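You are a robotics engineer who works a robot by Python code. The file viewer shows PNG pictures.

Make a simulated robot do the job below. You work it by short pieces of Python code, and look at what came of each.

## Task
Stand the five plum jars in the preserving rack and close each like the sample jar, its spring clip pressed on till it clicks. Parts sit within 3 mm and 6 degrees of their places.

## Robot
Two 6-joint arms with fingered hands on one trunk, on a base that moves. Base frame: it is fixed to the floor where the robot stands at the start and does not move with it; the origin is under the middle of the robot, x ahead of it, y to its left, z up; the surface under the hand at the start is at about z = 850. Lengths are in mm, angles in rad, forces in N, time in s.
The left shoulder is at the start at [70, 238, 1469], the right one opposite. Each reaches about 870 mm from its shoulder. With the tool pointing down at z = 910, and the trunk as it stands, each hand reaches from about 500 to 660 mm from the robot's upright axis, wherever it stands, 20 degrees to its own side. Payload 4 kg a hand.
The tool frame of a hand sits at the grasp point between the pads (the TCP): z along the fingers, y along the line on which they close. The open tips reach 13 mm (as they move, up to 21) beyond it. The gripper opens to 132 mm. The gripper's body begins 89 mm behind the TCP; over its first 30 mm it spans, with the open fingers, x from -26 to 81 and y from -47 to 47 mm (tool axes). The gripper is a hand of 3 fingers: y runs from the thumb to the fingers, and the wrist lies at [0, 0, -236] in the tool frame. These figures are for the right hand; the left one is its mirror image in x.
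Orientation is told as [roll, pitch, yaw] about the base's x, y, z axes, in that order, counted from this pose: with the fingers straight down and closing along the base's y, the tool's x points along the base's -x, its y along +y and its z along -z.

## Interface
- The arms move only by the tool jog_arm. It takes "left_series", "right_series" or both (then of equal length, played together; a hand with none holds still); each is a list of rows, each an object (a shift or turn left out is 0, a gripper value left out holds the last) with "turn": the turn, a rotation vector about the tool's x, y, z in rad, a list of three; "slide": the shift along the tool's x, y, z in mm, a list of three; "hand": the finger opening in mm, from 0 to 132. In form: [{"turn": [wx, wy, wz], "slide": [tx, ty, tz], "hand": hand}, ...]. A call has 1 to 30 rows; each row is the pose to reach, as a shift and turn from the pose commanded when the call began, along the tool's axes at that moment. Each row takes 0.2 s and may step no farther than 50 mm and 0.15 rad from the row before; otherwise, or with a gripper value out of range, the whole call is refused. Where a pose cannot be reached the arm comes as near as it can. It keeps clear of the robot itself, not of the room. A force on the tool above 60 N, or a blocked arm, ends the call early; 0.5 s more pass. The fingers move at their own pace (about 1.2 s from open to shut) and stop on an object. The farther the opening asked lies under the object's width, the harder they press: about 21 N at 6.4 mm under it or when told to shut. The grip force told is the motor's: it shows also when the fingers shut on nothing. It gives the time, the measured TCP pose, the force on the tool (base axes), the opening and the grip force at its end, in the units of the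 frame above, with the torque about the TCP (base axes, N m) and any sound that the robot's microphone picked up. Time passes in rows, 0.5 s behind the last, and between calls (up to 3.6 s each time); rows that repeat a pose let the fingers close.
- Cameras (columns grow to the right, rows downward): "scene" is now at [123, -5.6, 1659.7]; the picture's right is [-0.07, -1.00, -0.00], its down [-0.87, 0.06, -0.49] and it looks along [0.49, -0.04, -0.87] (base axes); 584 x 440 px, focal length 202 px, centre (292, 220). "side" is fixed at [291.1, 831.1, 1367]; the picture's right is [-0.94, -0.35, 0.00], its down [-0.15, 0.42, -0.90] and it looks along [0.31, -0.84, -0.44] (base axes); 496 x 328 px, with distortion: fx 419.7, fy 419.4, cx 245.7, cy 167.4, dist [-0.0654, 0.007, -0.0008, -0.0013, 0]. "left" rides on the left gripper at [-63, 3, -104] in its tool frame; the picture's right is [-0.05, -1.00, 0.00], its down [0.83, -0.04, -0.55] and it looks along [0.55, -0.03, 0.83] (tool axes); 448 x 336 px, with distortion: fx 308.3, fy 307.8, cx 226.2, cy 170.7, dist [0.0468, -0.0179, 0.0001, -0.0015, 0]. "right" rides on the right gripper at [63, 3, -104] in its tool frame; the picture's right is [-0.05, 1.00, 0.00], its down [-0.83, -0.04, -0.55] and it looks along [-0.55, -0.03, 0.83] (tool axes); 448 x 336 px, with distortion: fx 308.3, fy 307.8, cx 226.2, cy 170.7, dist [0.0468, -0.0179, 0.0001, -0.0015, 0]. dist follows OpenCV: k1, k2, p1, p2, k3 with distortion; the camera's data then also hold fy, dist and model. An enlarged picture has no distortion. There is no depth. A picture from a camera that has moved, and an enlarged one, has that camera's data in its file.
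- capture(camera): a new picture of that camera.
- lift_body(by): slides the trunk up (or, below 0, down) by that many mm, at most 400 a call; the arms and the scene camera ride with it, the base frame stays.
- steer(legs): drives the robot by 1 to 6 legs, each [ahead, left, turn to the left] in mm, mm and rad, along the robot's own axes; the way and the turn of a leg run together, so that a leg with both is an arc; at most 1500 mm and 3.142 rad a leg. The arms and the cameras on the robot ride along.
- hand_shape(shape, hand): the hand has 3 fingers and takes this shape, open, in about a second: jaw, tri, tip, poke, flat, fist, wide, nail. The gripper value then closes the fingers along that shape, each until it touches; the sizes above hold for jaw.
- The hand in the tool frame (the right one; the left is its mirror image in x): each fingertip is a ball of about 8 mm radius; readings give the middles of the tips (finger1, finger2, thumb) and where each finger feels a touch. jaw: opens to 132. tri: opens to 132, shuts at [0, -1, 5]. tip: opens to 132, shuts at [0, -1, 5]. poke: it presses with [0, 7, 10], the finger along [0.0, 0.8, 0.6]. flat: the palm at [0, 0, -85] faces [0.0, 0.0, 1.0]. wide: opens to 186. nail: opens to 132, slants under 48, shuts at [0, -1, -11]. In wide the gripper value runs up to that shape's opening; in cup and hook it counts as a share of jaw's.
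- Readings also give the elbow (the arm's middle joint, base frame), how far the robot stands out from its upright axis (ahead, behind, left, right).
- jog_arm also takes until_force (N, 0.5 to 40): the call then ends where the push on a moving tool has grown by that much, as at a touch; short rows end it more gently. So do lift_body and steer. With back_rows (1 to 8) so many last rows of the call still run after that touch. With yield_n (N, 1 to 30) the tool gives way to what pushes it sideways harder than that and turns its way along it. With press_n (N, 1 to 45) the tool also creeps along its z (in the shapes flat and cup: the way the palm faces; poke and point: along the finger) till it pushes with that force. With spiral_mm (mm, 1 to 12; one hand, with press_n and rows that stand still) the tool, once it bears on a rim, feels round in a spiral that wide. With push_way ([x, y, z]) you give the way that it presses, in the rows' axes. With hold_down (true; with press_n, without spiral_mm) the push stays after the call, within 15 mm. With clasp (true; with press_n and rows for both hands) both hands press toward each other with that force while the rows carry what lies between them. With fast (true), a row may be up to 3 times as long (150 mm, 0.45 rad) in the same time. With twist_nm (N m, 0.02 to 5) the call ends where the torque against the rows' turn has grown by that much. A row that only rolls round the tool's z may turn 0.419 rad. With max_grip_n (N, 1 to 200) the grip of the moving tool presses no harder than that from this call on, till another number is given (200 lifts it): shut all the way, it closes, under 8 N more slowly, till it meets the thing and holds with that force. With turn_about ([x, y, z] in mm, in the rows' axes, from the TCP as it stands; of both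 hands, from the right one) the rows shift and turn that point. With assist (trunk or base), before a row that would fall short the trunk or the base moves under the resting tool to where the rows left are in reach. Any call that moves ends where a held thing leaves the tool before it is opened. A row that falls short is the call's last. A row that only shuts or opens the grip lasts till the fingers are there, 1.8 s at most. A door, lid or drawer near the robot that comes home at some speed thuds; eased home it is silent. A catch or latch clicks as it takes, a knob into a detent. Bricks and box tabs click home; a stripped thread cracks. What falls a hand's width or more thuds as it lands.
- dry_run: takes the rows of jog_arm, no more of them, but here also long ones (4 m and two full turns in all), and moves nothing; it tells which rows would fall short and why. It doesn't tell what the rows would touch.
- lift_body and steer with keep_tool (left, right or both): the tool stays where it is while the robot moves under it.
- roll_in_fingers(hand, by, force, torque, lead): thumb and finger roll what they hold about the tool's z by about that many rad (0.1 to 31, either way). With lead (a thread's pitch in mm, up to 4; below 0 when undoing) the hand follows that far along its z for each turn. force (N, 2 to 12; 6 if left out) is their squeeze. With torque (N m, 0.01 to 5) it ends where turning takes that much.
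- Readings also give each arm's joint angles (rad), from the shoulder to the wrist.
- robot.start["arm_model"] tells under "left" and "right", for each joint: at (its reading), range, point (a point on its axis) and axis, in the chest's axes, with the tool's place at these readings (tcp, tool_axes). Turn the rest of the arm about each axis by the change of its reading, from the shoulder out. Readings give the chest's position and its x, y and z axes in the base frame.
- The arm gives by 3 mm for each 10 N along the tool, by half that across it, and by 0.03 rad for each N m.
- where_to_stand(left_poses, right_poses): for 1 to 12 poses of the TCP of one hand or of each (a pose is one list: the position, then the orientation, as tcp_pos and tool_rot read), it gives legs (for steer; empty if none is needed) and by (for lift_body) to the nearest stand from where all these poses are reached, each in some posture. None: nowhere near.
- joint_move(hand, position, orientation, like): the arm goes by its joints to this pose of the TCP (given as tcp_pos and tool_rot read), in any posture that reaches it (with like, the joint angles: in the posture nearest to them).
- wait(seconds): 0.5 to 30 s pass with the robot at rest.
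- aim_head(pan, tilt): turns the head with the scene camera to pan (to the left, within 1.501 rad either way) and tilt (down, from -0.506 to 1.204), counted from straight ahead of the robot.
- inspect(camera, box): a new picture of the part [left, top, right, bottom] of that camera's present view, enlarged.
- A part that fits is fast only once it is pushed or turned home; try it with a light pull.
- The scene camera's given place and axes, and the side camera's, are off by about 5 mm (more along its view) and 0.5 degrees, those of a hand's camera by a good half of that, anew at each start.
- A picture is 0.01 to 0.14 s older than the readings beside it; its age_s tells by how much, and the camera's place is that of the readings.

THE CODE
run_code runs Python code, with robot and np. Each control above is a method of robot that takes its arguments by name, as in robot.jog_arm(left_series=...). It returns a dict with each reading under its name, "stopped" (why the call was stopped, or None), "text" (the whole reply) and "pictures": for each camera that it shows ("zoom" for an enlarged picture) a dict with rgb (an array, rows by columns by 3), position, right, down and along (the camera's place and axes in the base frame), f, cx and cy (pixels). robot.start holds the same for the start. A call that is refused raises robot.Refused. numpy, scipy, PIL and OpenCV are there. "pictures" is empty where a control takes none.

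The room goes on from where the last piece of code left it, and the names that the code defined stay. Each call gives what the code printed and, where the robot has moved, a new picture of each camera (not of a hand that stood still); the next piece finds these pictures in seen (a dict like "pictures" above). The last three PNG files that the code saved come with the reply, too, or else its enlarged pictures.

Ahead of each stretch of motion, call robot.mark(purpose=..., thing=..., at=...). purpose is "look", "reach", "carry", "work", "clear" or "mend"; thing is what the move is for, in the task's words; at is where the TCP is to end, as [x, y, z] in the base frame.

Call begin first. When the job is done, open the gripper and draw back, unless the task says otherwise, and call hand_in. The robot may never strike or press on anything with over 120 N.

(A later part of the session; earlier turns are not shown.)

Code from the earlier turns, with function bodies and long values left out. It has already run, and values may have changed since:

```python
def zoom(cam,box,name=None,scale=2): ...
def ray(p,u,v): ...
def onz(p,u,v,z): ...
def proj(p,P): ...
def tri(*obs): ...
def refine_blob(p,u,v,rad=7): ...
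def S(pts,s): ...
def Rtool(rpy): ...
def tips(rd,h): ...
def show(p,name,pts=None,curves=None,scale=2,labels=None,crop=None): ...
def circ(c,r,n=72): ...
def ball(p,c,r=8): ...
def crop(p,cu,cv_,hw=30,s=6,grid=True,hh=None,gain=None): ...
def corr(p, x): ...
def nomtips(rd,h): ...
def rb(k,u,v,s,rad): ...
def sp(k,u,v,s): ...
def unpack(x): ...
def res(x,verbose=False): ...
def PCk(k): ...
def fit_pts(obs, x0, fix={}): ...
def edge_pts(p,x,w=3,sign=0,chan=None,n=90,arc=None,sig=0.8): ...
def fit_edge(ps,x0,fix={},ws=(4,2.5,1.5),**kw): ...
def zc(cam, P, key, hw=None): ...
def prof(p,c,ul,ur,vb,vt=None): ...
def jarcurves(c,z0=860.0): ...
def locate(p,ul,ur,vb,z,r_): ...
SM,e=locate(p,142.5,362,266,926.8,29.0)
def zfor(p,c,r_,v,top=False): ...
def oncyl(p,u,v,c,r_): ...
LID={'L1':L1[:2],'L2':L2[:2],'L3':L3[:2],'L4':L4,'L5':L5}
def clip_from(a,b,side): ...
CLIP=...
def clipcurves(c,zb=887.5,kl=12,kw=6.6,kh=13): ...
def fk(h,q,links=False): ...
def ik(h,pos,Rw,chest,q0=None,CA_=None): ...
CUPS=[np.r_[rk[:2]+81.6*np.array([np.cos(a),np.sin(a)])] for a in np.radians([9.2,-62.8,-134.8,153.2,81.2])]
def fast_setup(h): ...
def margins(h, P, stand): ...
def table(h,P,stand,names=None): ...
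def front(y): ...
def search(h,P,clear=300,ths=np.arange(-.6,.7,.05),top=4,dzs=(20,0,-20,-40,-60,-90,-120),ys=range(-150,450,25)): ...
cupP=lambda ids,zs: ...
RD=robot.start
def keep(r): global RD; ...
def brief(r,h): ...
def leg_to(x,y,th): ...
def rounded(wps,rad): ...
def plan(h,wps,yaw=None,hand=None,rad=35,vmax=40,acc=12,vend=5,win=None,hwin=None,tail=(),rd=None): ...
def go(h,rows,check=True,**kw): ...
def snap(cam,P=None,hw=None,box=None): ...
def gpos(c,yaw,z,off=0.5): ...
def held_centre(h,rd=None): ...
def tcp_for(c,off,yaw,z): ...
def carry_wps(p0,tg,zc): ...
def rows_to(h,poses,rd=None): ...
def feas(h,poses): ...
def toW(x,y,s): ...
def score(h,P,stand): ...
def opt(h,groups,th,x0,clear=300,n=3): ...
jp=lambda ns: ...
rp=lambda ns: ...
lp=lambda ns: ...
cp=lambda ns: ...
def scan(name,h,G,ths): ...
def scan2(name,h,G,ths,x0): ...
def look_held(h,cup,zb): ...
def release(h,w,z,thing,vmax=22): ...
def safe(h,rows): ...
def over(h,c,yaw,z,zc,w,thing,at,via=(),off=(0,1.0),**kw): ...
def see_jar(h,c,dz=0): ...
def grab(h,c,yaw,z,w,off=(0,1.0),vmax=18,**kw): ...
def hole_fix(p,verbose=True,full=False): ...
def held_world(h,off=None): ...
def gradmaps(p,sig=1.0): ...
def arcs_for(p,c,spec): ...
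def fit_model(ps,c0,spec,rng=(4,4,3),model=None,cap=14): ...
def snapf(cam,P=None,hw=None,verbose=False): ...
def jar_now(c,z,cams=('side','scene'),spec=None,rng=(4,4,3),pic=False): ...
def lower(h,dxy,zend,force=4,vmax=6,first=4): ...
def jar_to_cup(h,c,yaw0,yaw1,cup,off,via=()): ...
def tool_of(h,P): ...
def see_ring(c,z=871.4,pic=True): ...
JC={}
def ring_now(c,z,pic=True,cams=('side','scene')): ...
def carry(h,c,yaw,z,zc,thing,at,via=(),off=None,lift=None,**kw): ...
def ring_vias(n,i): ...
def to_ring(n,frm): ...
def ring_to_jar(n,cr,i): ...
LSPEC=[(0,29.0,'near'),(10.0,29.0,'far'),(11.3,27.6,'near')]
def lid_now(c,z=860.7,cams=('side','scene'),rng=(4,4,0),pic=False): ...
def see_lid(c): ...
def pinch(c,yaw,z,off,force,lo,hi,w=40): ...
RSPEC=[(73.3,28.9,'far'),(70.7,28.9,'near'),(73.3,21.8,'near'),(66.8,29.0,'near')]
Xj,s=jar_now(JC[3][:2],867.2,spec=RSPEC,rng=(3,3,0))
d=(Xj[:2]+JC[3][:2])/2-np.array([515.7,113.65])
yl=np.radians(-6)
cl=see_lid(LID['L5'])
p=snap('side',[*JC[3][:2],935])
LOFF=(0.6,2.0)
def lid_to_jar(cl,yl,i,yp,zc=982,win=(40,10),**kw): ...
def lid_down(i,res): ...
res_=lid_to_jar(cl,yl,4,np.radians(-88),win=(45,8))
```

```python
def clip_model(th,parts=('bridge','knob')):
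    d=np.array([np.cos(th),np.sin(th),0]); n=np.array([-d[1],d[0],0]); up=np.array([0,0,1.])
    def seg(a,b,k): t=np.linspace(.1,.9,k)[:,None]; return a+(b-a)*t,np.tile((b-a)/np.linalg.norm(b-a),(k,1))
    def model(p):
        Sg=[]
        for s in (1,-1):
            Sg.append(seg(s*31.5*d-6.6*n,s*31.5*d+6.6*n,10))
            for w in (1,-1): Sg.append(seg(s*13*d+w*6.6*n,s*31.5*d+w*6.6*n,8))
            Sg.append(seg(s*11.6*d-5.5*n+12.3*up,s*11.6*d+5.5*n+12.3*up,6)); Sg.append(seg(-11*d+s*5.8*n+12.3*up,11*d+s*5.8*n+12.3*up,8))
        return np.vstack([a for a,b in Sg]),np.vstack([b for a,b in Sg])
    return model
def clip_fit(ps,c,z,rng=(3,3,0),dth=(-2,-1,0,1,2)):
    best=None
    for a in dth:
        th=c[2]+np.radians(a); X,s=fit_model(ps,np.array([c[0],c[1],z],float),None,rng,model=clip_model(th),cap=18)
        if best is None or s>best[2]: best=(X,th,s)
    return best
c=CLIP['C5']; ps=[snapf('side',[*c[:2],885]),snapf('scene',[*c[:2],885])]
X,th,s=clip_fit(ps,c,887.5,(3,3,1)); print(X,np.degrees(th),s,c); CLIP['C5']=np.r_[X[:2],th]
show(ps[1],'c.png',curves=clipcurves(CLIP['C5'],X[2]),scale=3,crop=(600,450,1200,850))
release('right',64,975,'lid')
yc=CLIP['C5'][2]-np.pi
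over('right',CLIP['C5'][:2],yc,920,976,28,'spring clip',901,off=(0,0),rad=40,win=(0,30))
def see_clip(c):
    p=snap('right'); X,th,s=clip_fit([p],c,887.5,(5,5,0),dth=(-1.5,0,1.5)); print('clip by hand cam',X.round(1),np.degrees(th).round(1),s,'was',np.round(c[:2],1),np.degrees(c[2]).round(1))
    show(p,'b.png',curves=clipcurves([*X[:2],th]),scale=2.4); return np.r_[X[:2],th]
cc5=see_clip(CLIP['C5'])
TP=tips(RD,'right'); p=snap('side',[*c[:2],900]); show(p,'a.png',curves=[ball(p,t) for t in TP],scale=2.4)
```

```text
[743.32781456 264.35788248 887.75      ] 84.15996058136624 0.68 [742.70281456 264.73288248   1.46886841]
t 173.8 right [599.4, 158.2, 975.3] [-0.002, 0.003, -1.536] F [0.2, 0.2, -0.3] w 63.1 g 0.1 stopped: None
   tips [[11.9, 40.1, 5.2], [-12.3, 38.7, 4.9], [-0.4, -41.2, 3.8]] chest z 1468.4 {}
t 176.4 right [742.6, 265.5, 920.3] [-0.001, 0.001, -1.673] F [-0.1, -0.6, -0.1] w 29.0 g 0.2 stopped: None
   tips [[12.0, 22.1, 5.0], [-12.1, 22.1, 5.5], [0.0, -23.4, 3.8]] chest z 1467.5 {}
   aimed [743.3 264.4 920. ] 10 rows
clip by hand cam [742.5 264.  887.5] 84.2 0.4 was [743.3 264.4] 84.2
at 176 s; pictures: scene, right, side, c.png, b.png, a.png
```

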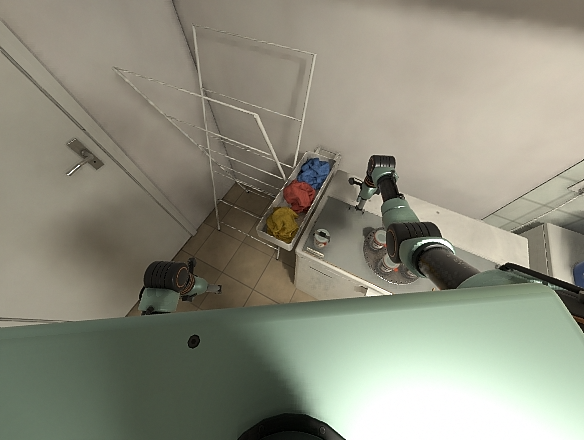

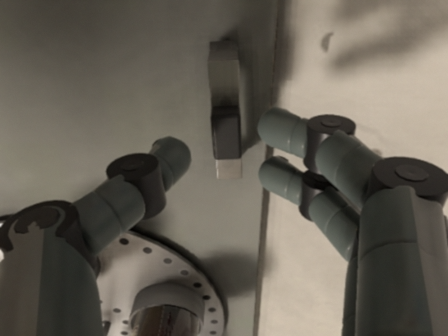

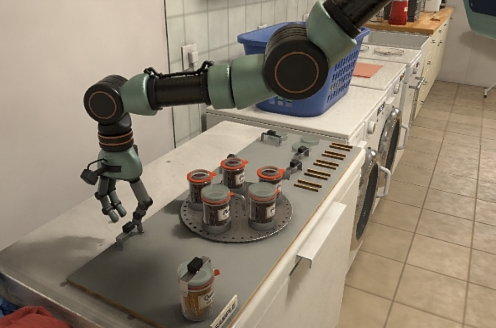

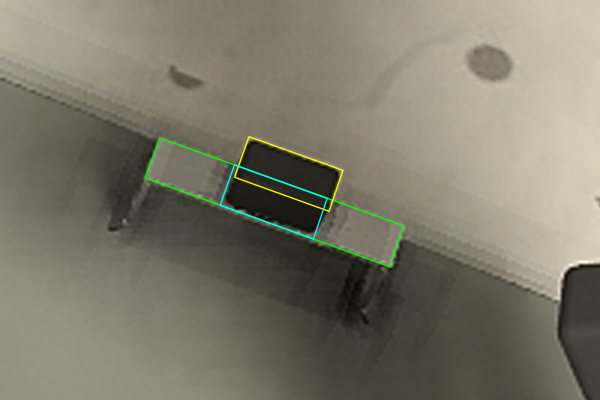

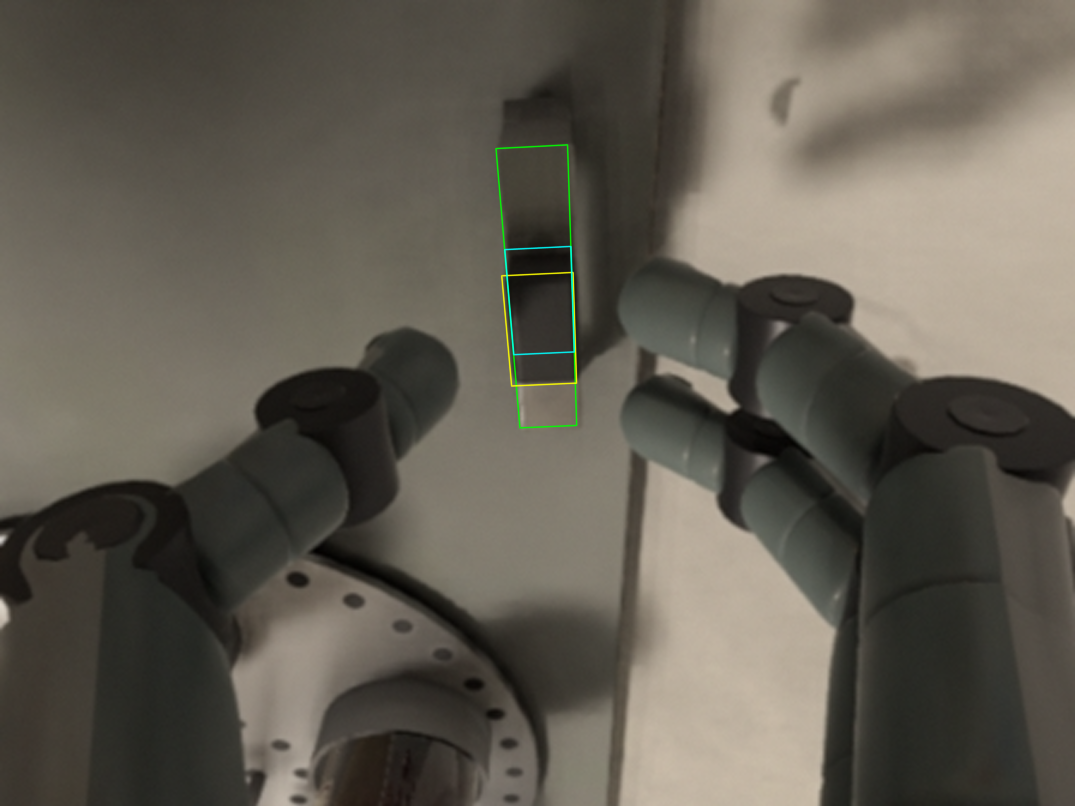

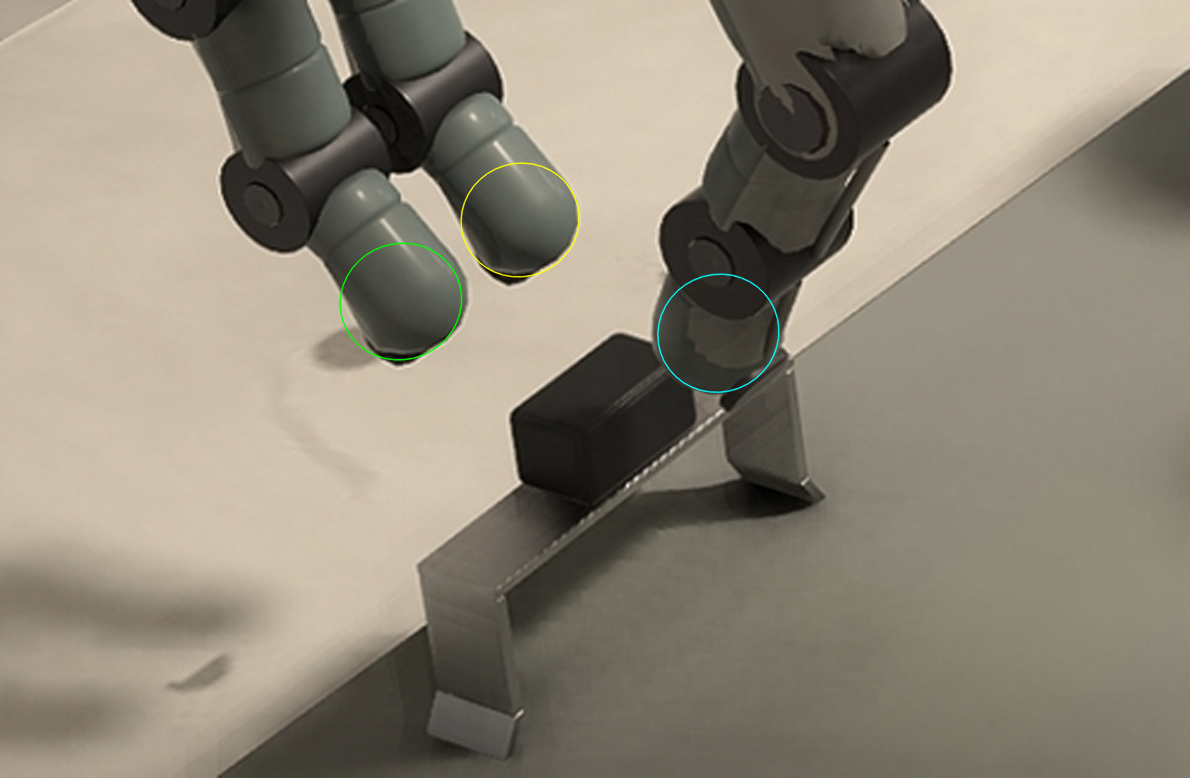

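```python
COFF=(0,0.3)
pinch((cc5[:2]+CLIP['C5'][:2])/2,yc,901,COFF,200,3,14,w=0)
p=snap('side',[*CLIP['C5'][:2],895]); show(p,'a.png',scale=2.4)
LC={}
for i in (3,4):
    X,s=lid_now(JC[i][:2],940.5,rng=(3,3,1.5)); print('lid',i,X.round(1),s,JC[i].round(1)); LC[i]=X
p=snap('right'); show(p,'b.png',scale=2.4)
```

```text
t 178.8 right [744.8, 264.2, 901.4] [-0.001, 0.001, -1.673] F [0.1, 0.0, 0.2] w 11.4 g 20.7 stopped: None
   tips [[12.3, 11.5, 4.9], [-12.0, 11.2, 5.1], [0.2, -15.4, 2.1]] chest z 1467.4 {'right_touch': [[11.8, 6.3, 5.2], [-10.7, 5.3, 5.4], [0.2, -8.4, 2.2]]}
   aimed [742.6 264.2 901. ]
lid 3 [514.3 119.7 938.6] 0.74 [514.7 118.7 867.2]
lid 4 [599.6 162.3 938.5] 0.7 [599.4 161.3 866.4]
at 179 s; pictures: scene, right, side, a.png, b.png
```

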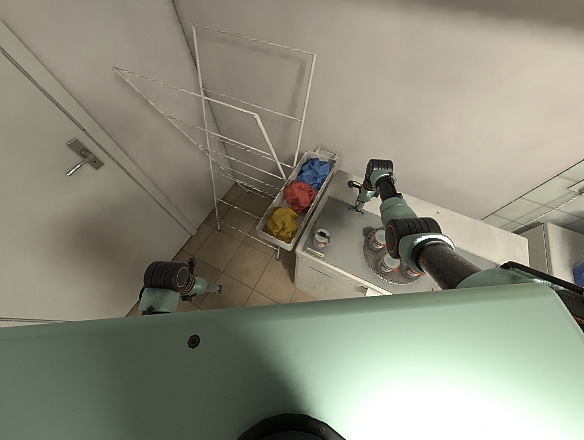

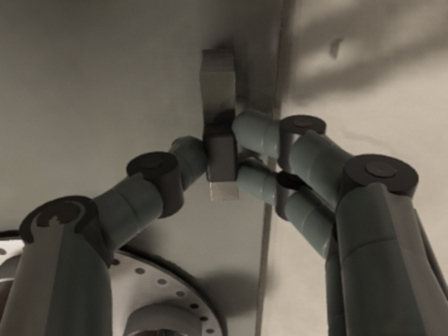

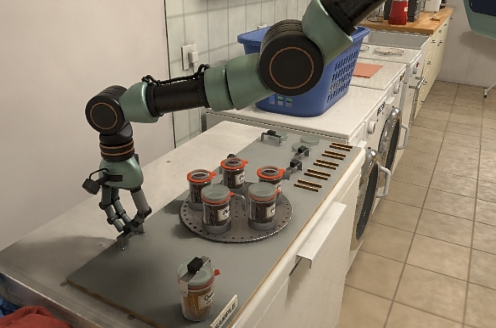

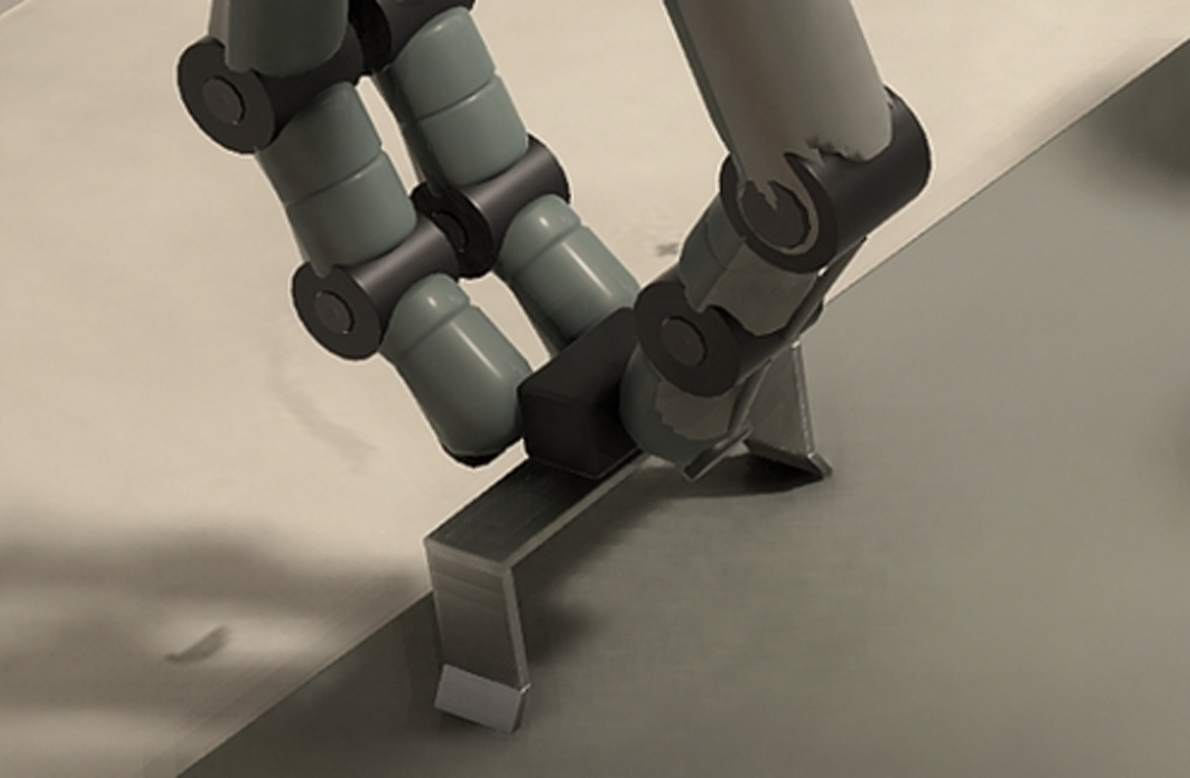

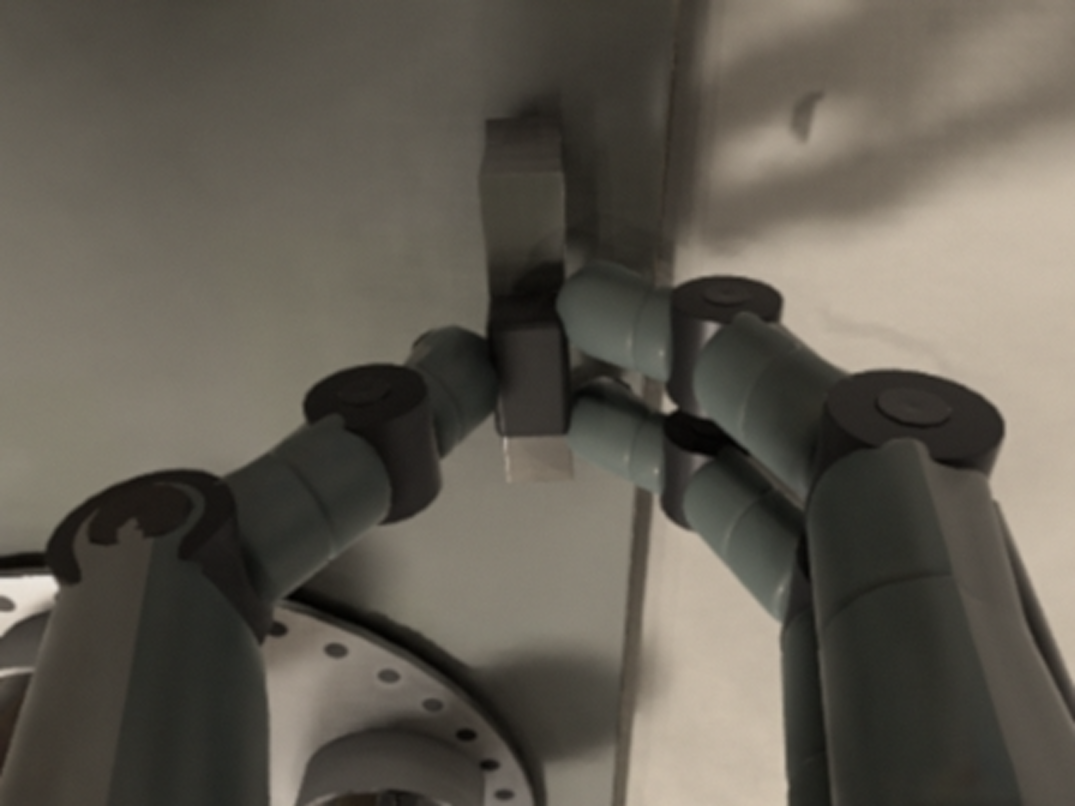

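```python
FSPEC=[(66.8,29.0,'near'),(70.7,28.9,'near'),(83.4,29.0,'far')]
for i in (3,4):
    X,s=jar_now(JC[i][:2],867.2,spec=FSPEC,rng=(3,3,1)); print('lidded',i,X.round(1),s); LC[i]=X
YC=np.radians(81.7)-np.pi
COFF=(0,-1.5)
carry('right',LC[4][:2],YC,998,1006,'spring clip',967,off=COFF,rad=[45,8],vmax=34,acc=9,win=(30,10))
def clip_now(i,pic=True):
    z=RD['right_tcp_pos'][2]; P=held_world('right',COFF); c=[P[0],P[1],RD['right_tool_rot'][2]+np.pi]
    ps=[snapf('side',[*P[:2],965]),snapf('scene',[*P[:2],965]),snapf('right',verbose=True)]
    X,th,s=clip_fit(ps,c,z-CZ,(4,4,3),dth=(-2,0,2)); print('   clip',X.round(1),np.degrees(th).round(1),s,'readings',P.round(1),'lid',LC[i].round(1))
    if pic:
        cur=clipcurves([*X[:2],th],X[2])+[circ([*LC[i][:2],950.6],29)]
        show(ps[0],'a.png',curves=cur,scale=2.4); show(ps[1],'c.png',curves=cur,scale=3.5,crop=(600,350,1500,1150)); show(ps[2],'b.png',curves=cur,scale=2.4)
    clip_now.ps=ps
    return X,th,s
CZ=13.7
X,th,s=clip_now(4)
```

```text
lidded 3 [514.6 119.3 867.6] 0.76
lidded 4 [599.9 161.8 867.2] 0.74
t 181.7 right [600.0, 161.3, 996.2] [0.006, -0.004, -1.717] F [0.2, 0.0, -0.4] w 11.1 g 21.2 stopped: None
   tips [[12.3, 11.5, 4.9], [-12.0, 11.2, 5.1], [0.4, -13.1, 3.3]] chest z 1468.9 {'right_touch': [[11.4, 5.4, 4.7], [-11.7, 5.8, 4.5], [-0.5, -7.4, 2.4]]}
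   aimed [601.4 161.6 998. ] 13 rows
   holes 16 shift [-0.26  0.68] mad [0.18 0.15]
   clip [599.4 161.4 984.5] 83.6 0.43 readings [598.5 161.5 992.2] lid [599.9 161.8 867.2]
at 182 s; pictures: scene, right, side, a.png, c.png, b.png
```

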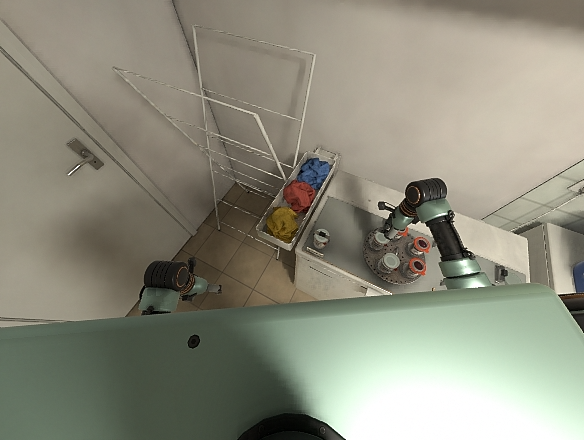

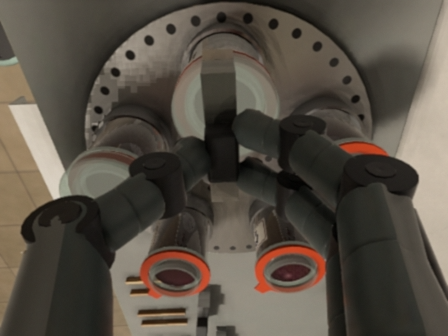

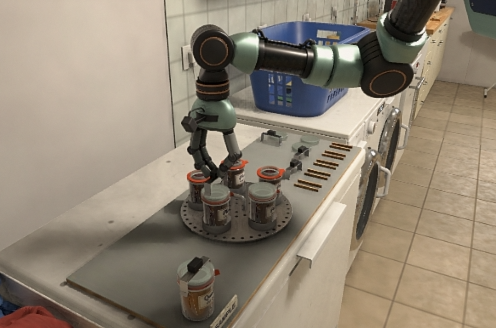

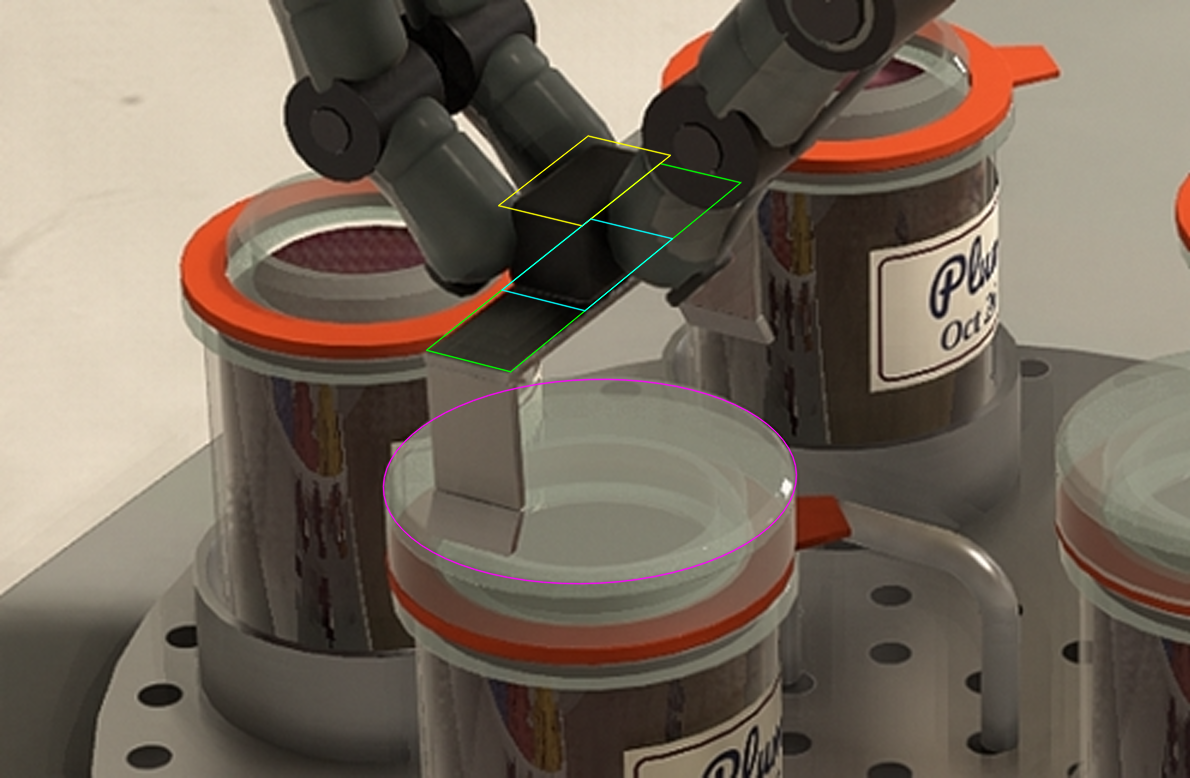

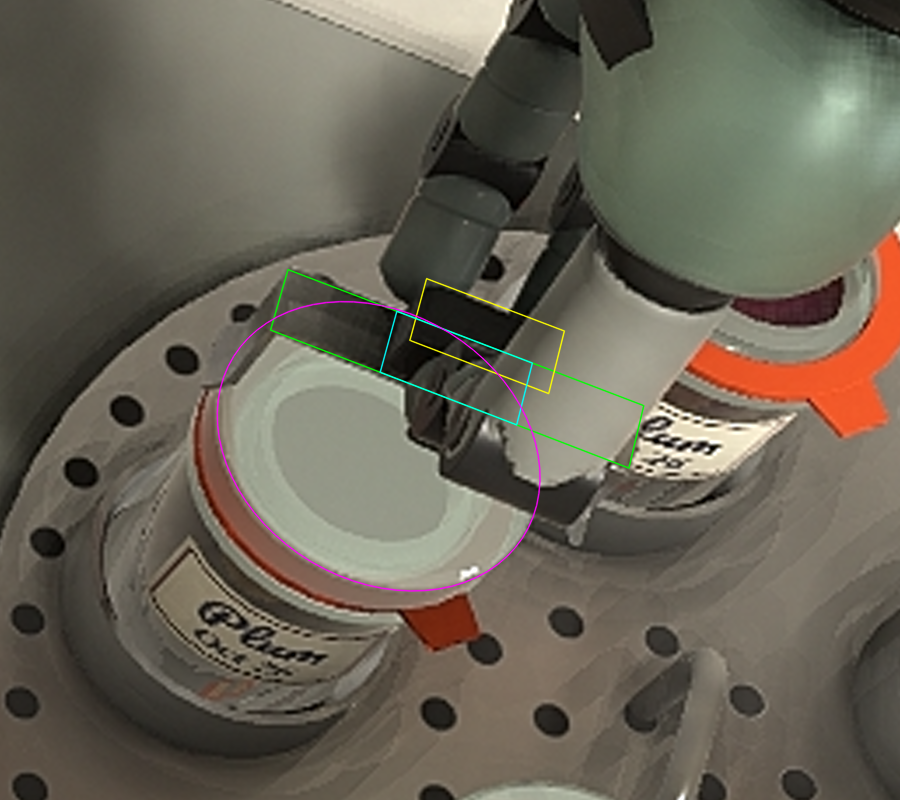

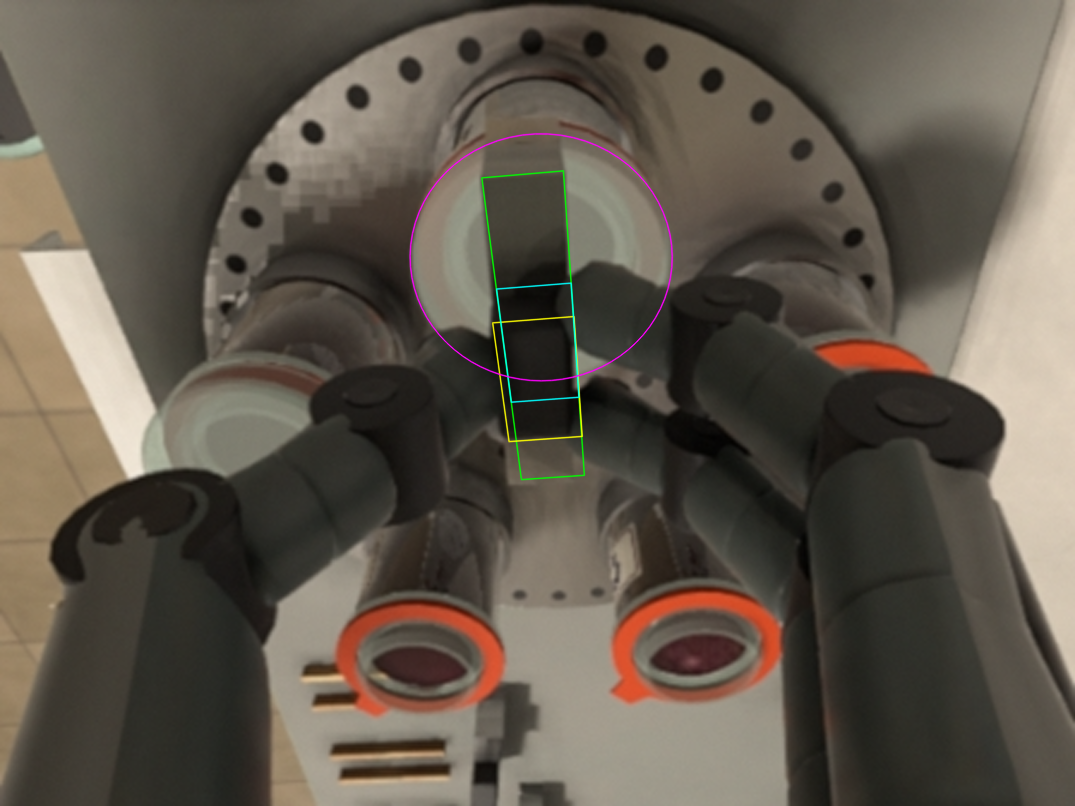

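```python
p0=np.array(RD['right_tcp_pos'])
robot.mark(purpose='work',thing='spring clip',at=[float(p0[0]),float(p0[1]),965.0])
r=lower('right',LC[4][:2]-X[:2],958,force=22,vmax=4,first=3); print(r['text'])
p=snap('side',[*JC[4][:2],945]); show(p,'a.png',scale=2.4)
p=snapf('scene',[*JC[4][:2],945]); show(p,'c.png',scale=3.5,crop=(600,350,1500,1150))
```

```text
t 184.0 right [601.6, 162.4, 965.4] [0.013, -0.002, -1.713] F [0.5, -0.6, 13.9] w 12.1 g 21.4 stopped: None
   tips [[11.6, 11.5, 4.8], [-12.0, 11.2, 5.1], [0.4, -13.1, 3.3]] chest z 1467.4 {'right_touch': [[12.1, 5.8, 4.3], [-11.0, 5.5, 4.6], [0.1, -7.7, 2.5]], 'heard': 'snap'}
t: 184.0
left_tcp_pos: [198.2, 707.6, 945.3]
left_tool_rot: [-0.001, -0.001, 0.401]
left_ft_force: [1.2, 0.7, 0.2]
left_wrist_torque: [-0.01, -0.02, -0.04]
left_gripper_width: 71.6
left_grip_force: 0.0
left_shape: jaw
left_fingertips: [[-11.7, 44.3, 5.6], [12.8, 44.0, 4.9], [0.1, -45.1, 4.2]]
left_joint angles: [-0.525, 0.234, 0.0, 2.196, 0.202, -1.656, 1.707]
left_elbow: [-103.9, 617.4, 1180.9]
right_tcp_pos: [601.6, 162.4, 965.4]
right_tool_rot: [0.013, -0.002, -1.713]
right_ft_force: [0.5, -0.6, 13.9]
right_wrist_torque: [-0.04, 0.02, 0.02]
right_gripper_width: 12.1
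right_grip_force: 21.4
right_shape: jaw
right_fingertips: [[11.6, 11.5, 4.8], [-12.0, 11.2, 5.1], [0.4, -13.1, 3.3]]
right_touch: [[12.1, 5.8, 4.3], [-11.0, 5.5, 4.6], [0.1, -7.7, 2.5]]
right_joint angles: [-0.024, 0.51, 0.0, 1.742, 0.504, -1.688, 0.627]
right_elbow: [312.0, 28.9, 1191.0]
right joints allow a turn about the tool's z of: [2.269, -3.491]
trunk travel left (down, up): [-914.0, 26.0]
robot x, y, heading: [73.6, 354.5, 0.4]
stands out: [468.0, 259.0, 372.0, 459.0]
chest position: [71.1, 357.0, 1467.4]
chest axes: [[0.9202, 0.3914, 0.0005], [-0.3914, 0.9202, -0.0006], [-0.0007, 0.0004, 1.0]]
head pan, tilt: [-0.073, 1.058]
heard: snap
at 184 s; pictures: scene, right, side, a.png, c.png
```

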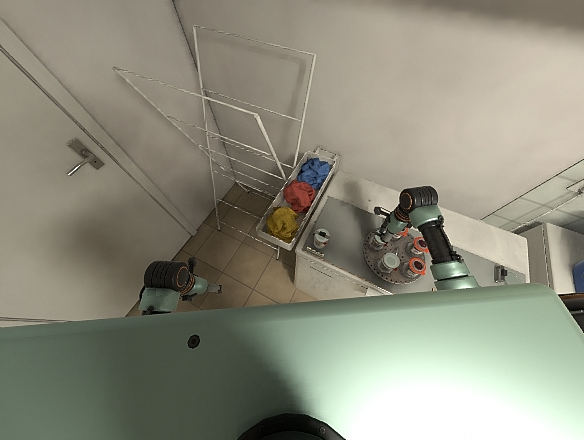

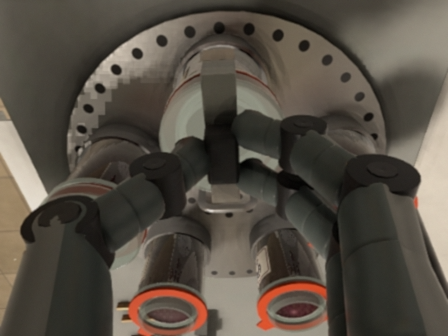

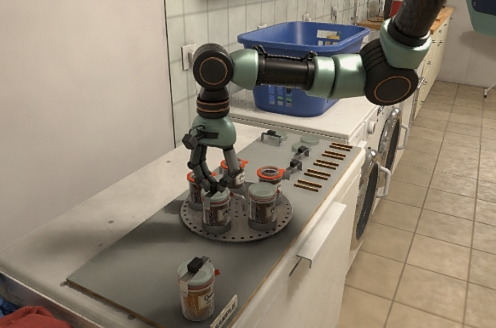

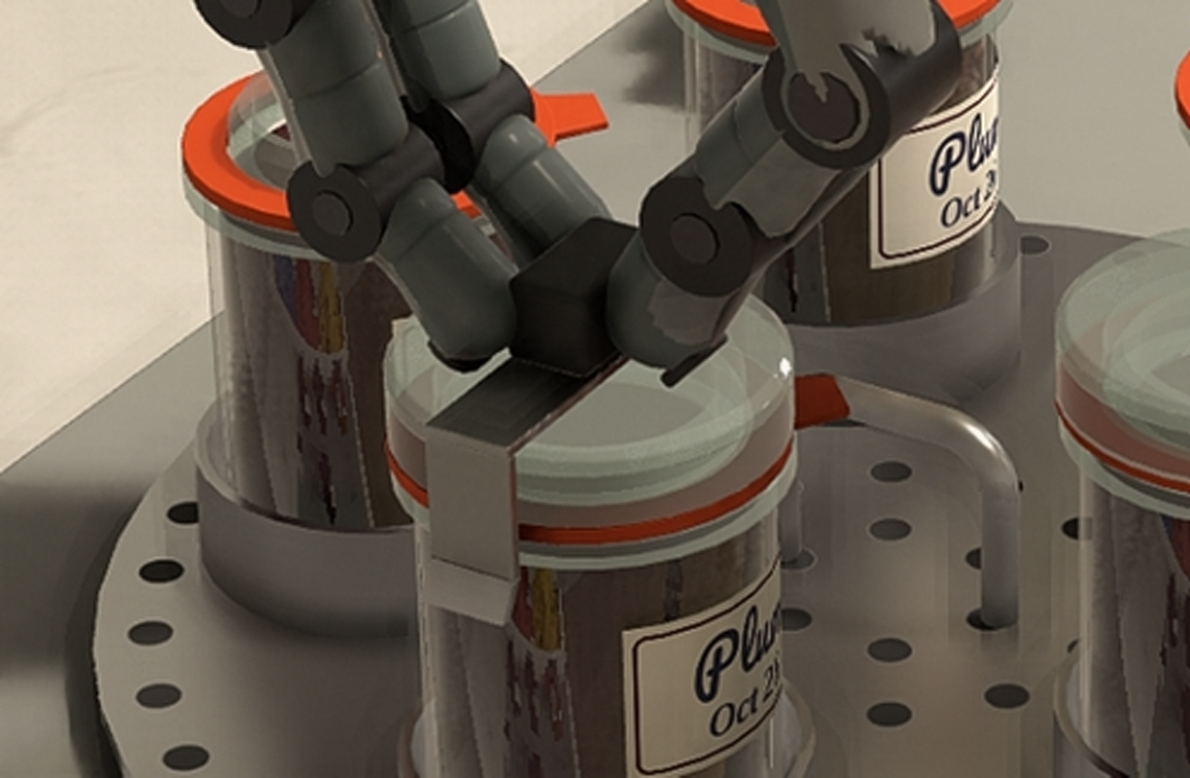

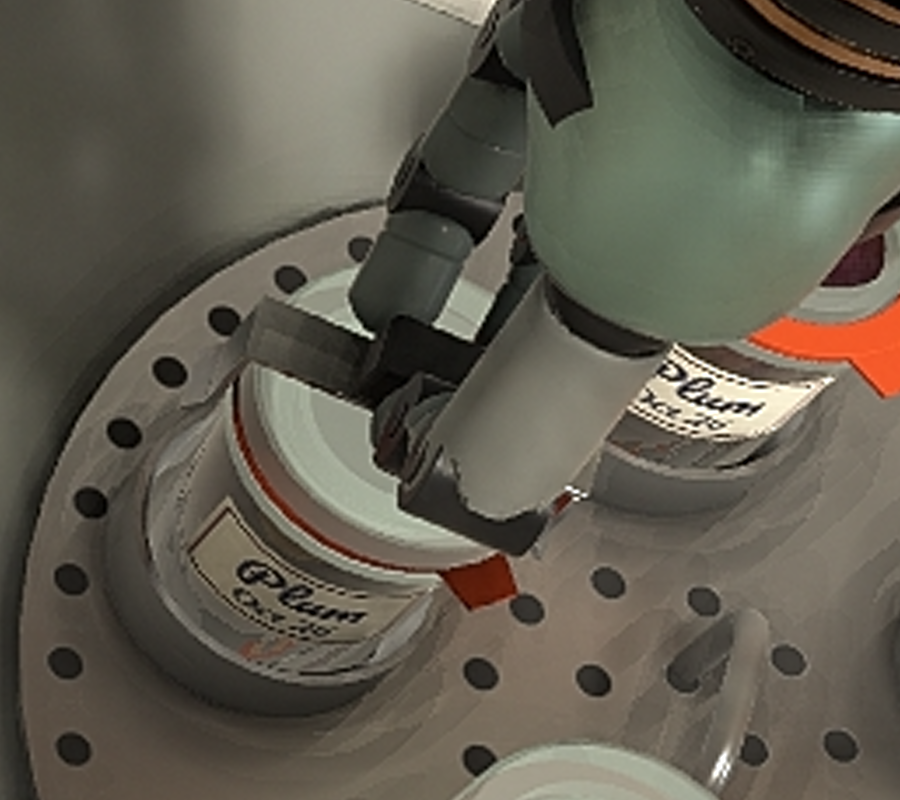

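```python
def release_clip(z=988):
    h='right'; p0=RD[h+'_tcp_pos']; robot.mark(purpose='clear',thing='spring clip',at=[p0[0],p0[1],float(z)])
    u=max(0.0,0.3*RD['right_ft_force'][2]); dz=z-p0[2]
    rows=[{'slide':[0,0,-u]},{'slide':[0,0,-u],'hand':28.0},{'slide':[0,0,-u-dz*.35]},{'slide':[0,0,-u-dz]}]
    return go(h,rows,check=False)
def measure_clip(n):
    c=CLIP[n]; ps=[snapf('side',[*c[:2],885]),snapf('scene',[*c[:2],885])]
    X,th,s=clip_fit(ps,c,887.6,(3,3,0)); print(n,X.round(1),np.degrees(th).round(1),s,'was',c[:2].round(1),np.degrees(c[2]).round(1))
    return np.r_[X[:2],th],s
def check_closed(i,cams=('side','scene')):
    ps=[snapf(k,[*JC[i][:2],945]) for k in cams]
    X,th,s=clip_fit(ps,[*LC[i][:2],np.radians(81.7)],953.3,(3,3,2.5),dth=(-3,-1.5,0,1.5,3))
    Xj,sj=fit_model(ps,np.r_[LC[i][:2],867.2],FSPEC,(3,3,1))
    print('jar',i,'centre off cup',(Xj[:2]-CUPS[i]).round(1),'z0',Xj[2].round(1),sj,'| clip off jar',(X[:2]-Xj[:2]).round(1),'height',(X[2]-Xj[2]).round(1),'yaw',np.degrees(th).round(1),s)
    return ps,X,th
release_clip()
yc=CLIP['C1'][2]-np.pi
over('right',CLIP['C1'][:2],yc,920,986,28,'spring clip',899.5,off=(0,0),rad=40,win=(0,30))
cc=see_clip(CLIP['C1'])
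ps,X,th=check_closed(4)
show(ps[0],'a.png',scale=2.4); show(ps[1],'c.png',curves=clipcurves([*X[:2],th],X[2]),scale=3.5,crop=(600,350,1500,1150))
ps=[snapf(k,[*SM,938]) for k in('side','scene')]
Xs,ths,s=clip_fit(ps,[*SM,np.radians(81.7)],946.6,(3,3,2.5)); Xj,sj=fit_model(ps,np.r_[SM,860.6],FSPEC,(3,3,1)); print('sample',Xs.round(1),np.degrees(ths),s,Xj.round(1),sj,'height',Xs[2]-Xj[2])
```

```text
t 186.1 right [599.8, 162.3, 986.0] [0.007, -0.004, -1.717] F [-0.4, 0.1, 0.3] w 25.1 g 0.1 stopped: None
   tips [[11.2, 19.3, 4.6], [-11.8, 19.0, 4.5], [0.0, -21.9, 4.3]] chest z 1467.4 {}
t 189.5 right [677.1, -105.8, 917.3] [-0.005, 0.003, -1.527] F [-0.4, -0.4, -0.4] w 27.4 g 0.0 stopped: None
   tips [[11.5, 21.6, 4.9], [-11.6, 22.1, 5.2], [0.2, -23.3, 3.7]] chest z 1467.6 {}
   aimed [ 677.2 -105.7  920. ] 12 rows
clip by hand cam [ 677.4 -107.8  887.5] 92.6 0.58 was [ 677.2 -105.7] 92.6
jar 4 centre off cup [0.4 0.4] z0 867.1 0.78 | clip off jar [-0.4  0.1] height 87.3 yaw 81.7 0.63
sample [534.6 383.6 946.6] 81.7 0.56 [534.5 383.7 859.7] 0.72 height 86.875
at 190 s; pictures: scene, right, side, b.png, a.png, c.png
```

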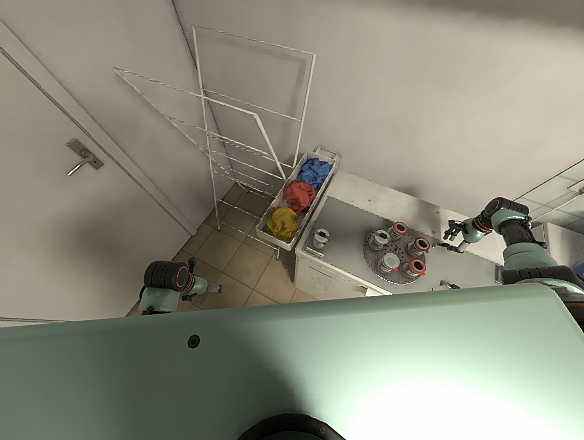

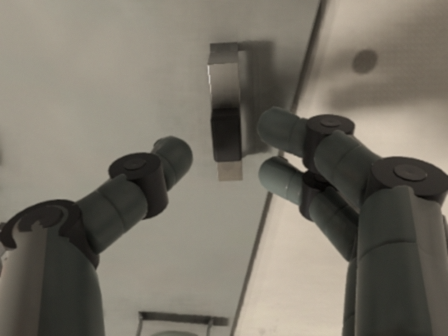

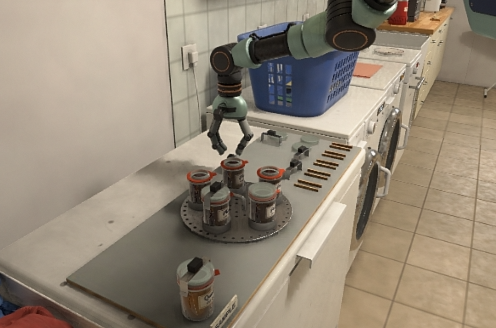

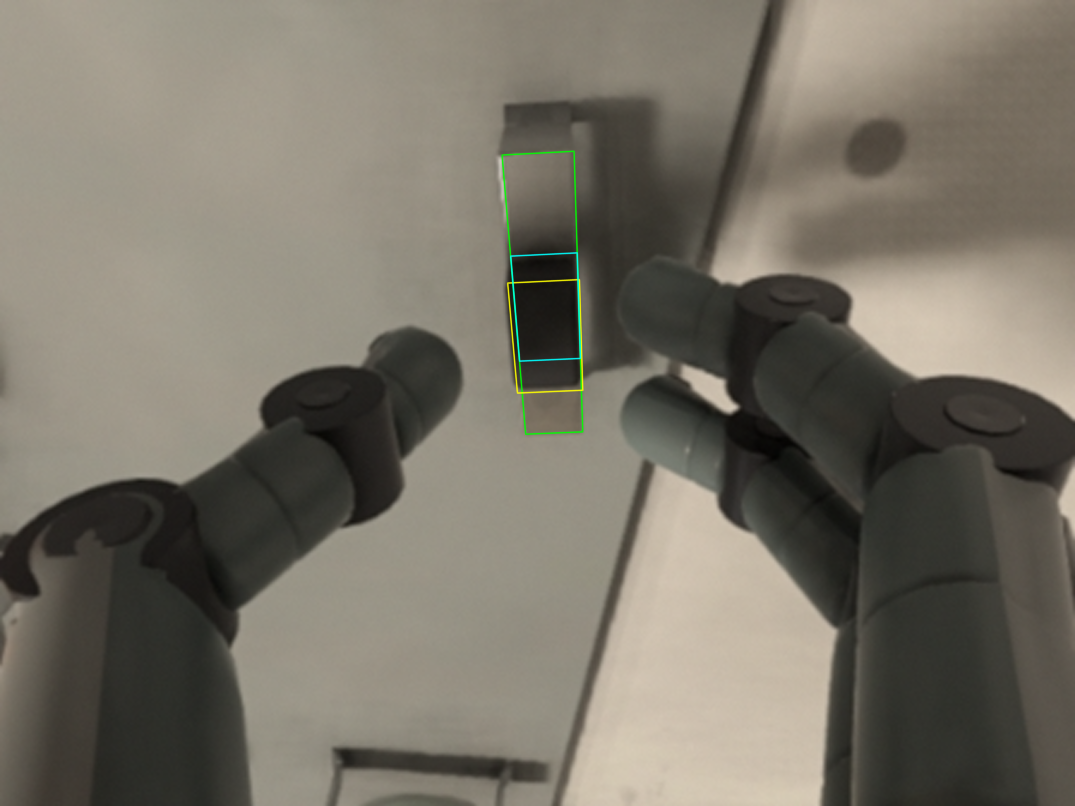

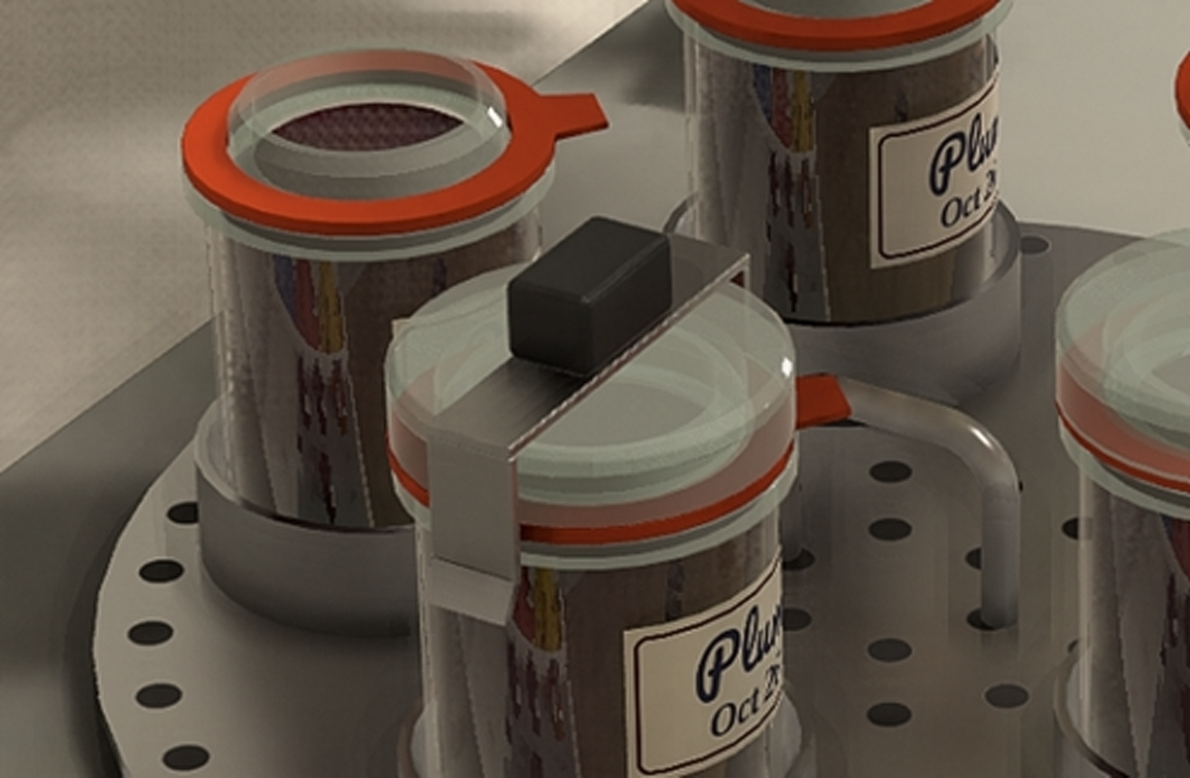

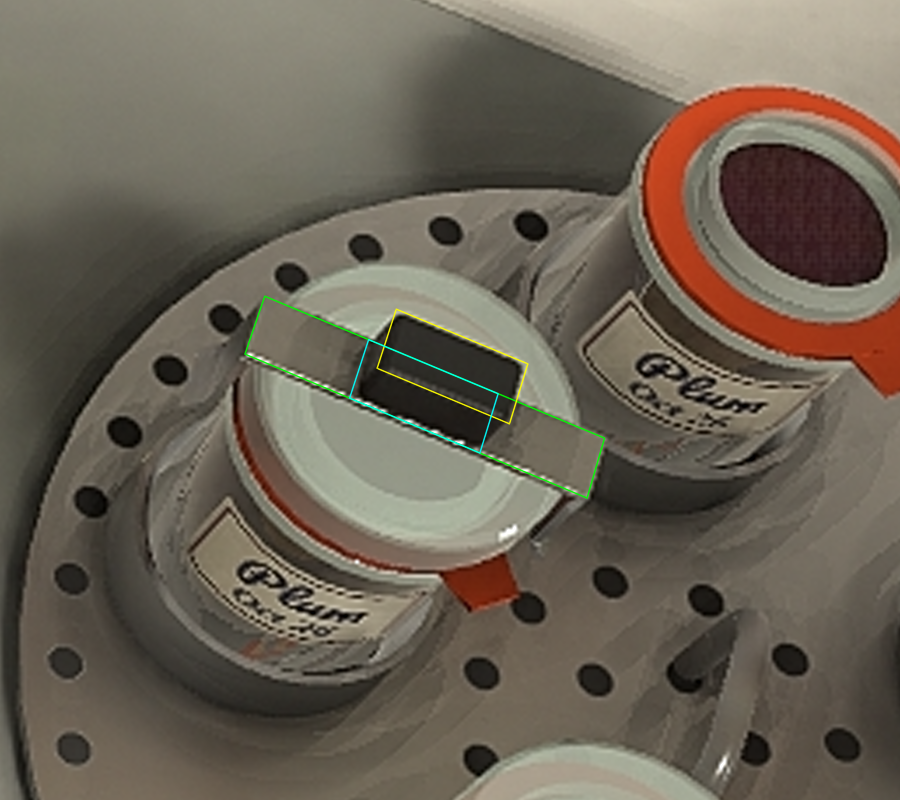

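```python
c_=robot.capture(camera='right'); print(tool_of('right',c_['pictures']['right']['position']).round(2),c_.get('right_tcp_pos'),RD['right_tcp_pos'])
def clip_to_jar(n,cc,i,zc=1006,via=(),rad=None,win=(30,10),lift=None):
    global COFF,CZ
    yc=CLIP[n][2]-np.pi if CLIP[n][2]>0.5 else CLIP[n][2]
    pinch((2*cc[:2]+CLIP[n][:2])/3,yc,899.8,(0,0.3),200,3,14,w=0)
    T=np.array(RD['right_fingertips']); COFF=(0,(T[:2,1].mean()+T[2,1])/2*0.7); CZ=12.3
    carry('right',LC[i][:2],YC,997,zc,'spring clip',965,off=COFF,rad=rad or [45,8],vmax=36,acc=9,win=win,via=via,lift=lift)
    assert 3<RD['right_gripper_width']<14
    return clip_now(i)
def press_clip(i,X):
    p0=np.array(RD['right_tcp_pos']); d=LC[i][:2]-X[:2]; assert np.linalg.norm(d)<6
    seat=p0[2]-(X[2]-954.0)
    robot.mark(purpose='work',thing='spring clip',at=[float(p0[0]+d[0]),float(p0[1]+d[1]),float(seat)])
    r=lower('right',d,seat-6,force=22,vmax=4,first=2.5); print('   heard:',r.get('heard'),'seat',round(seat,1))
    p=snap('side',[*JC[i][:2],945]); show(p,'a.png',scale=2.4)
    return r
X,th,s=clip_to_jar('C1',cc,3)
```

```text
[  63.34    2.64 -104.72] None [677.1, -105.8, 917.3]
t 192.2 right [677.8, -106.7, 901.7] [0.006, 0.0, -1.526] F [1.0, -0.1, -0.2] w 9.7 g 20.9 stopped: None
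   tips [[11.8, 13.5, 5.3], [-12.3, 12.9, 5.3], [0.1, -11.3, 3.0]] chest z 1467.6 {'right_touch': [[11.4, 6.6, 5.7], [-12.0, 8.3, 4.4], [-0.1, -5.6, 4.2]]}
   aimed [ 677.  -107.1  899.8]
t 196.2 right [513.7, 120.3, 998.2] [-0.002, 0.002, -1.712] F [0.5, -0.5, 0.0] w 9.7 g 21.3 stopped: None
   tips [[11.8, 13.5, 5.3], [-12.3, 12.9, 5.3], [0.1, -11.3, 3.0]] chest z 1468.4 {'right_touch': [[10.7, 7.9, 5.3], [-11.9, 7.9, 6.0], [-0.2, -5.4, 4.4]]}
   aimed [513.9 119.4 997. ] 15 rows
   holes 10 shift [0.41 0.66] mad [0.27 0.12]
   clip [514.6 119.2 984.8] 83.9 0.43 readings [514.4 120.2 994.2] lid [514.6 119.3 867.6]
at 196 s; pictures: scene, right, side, a.png, c.png, b.png
```

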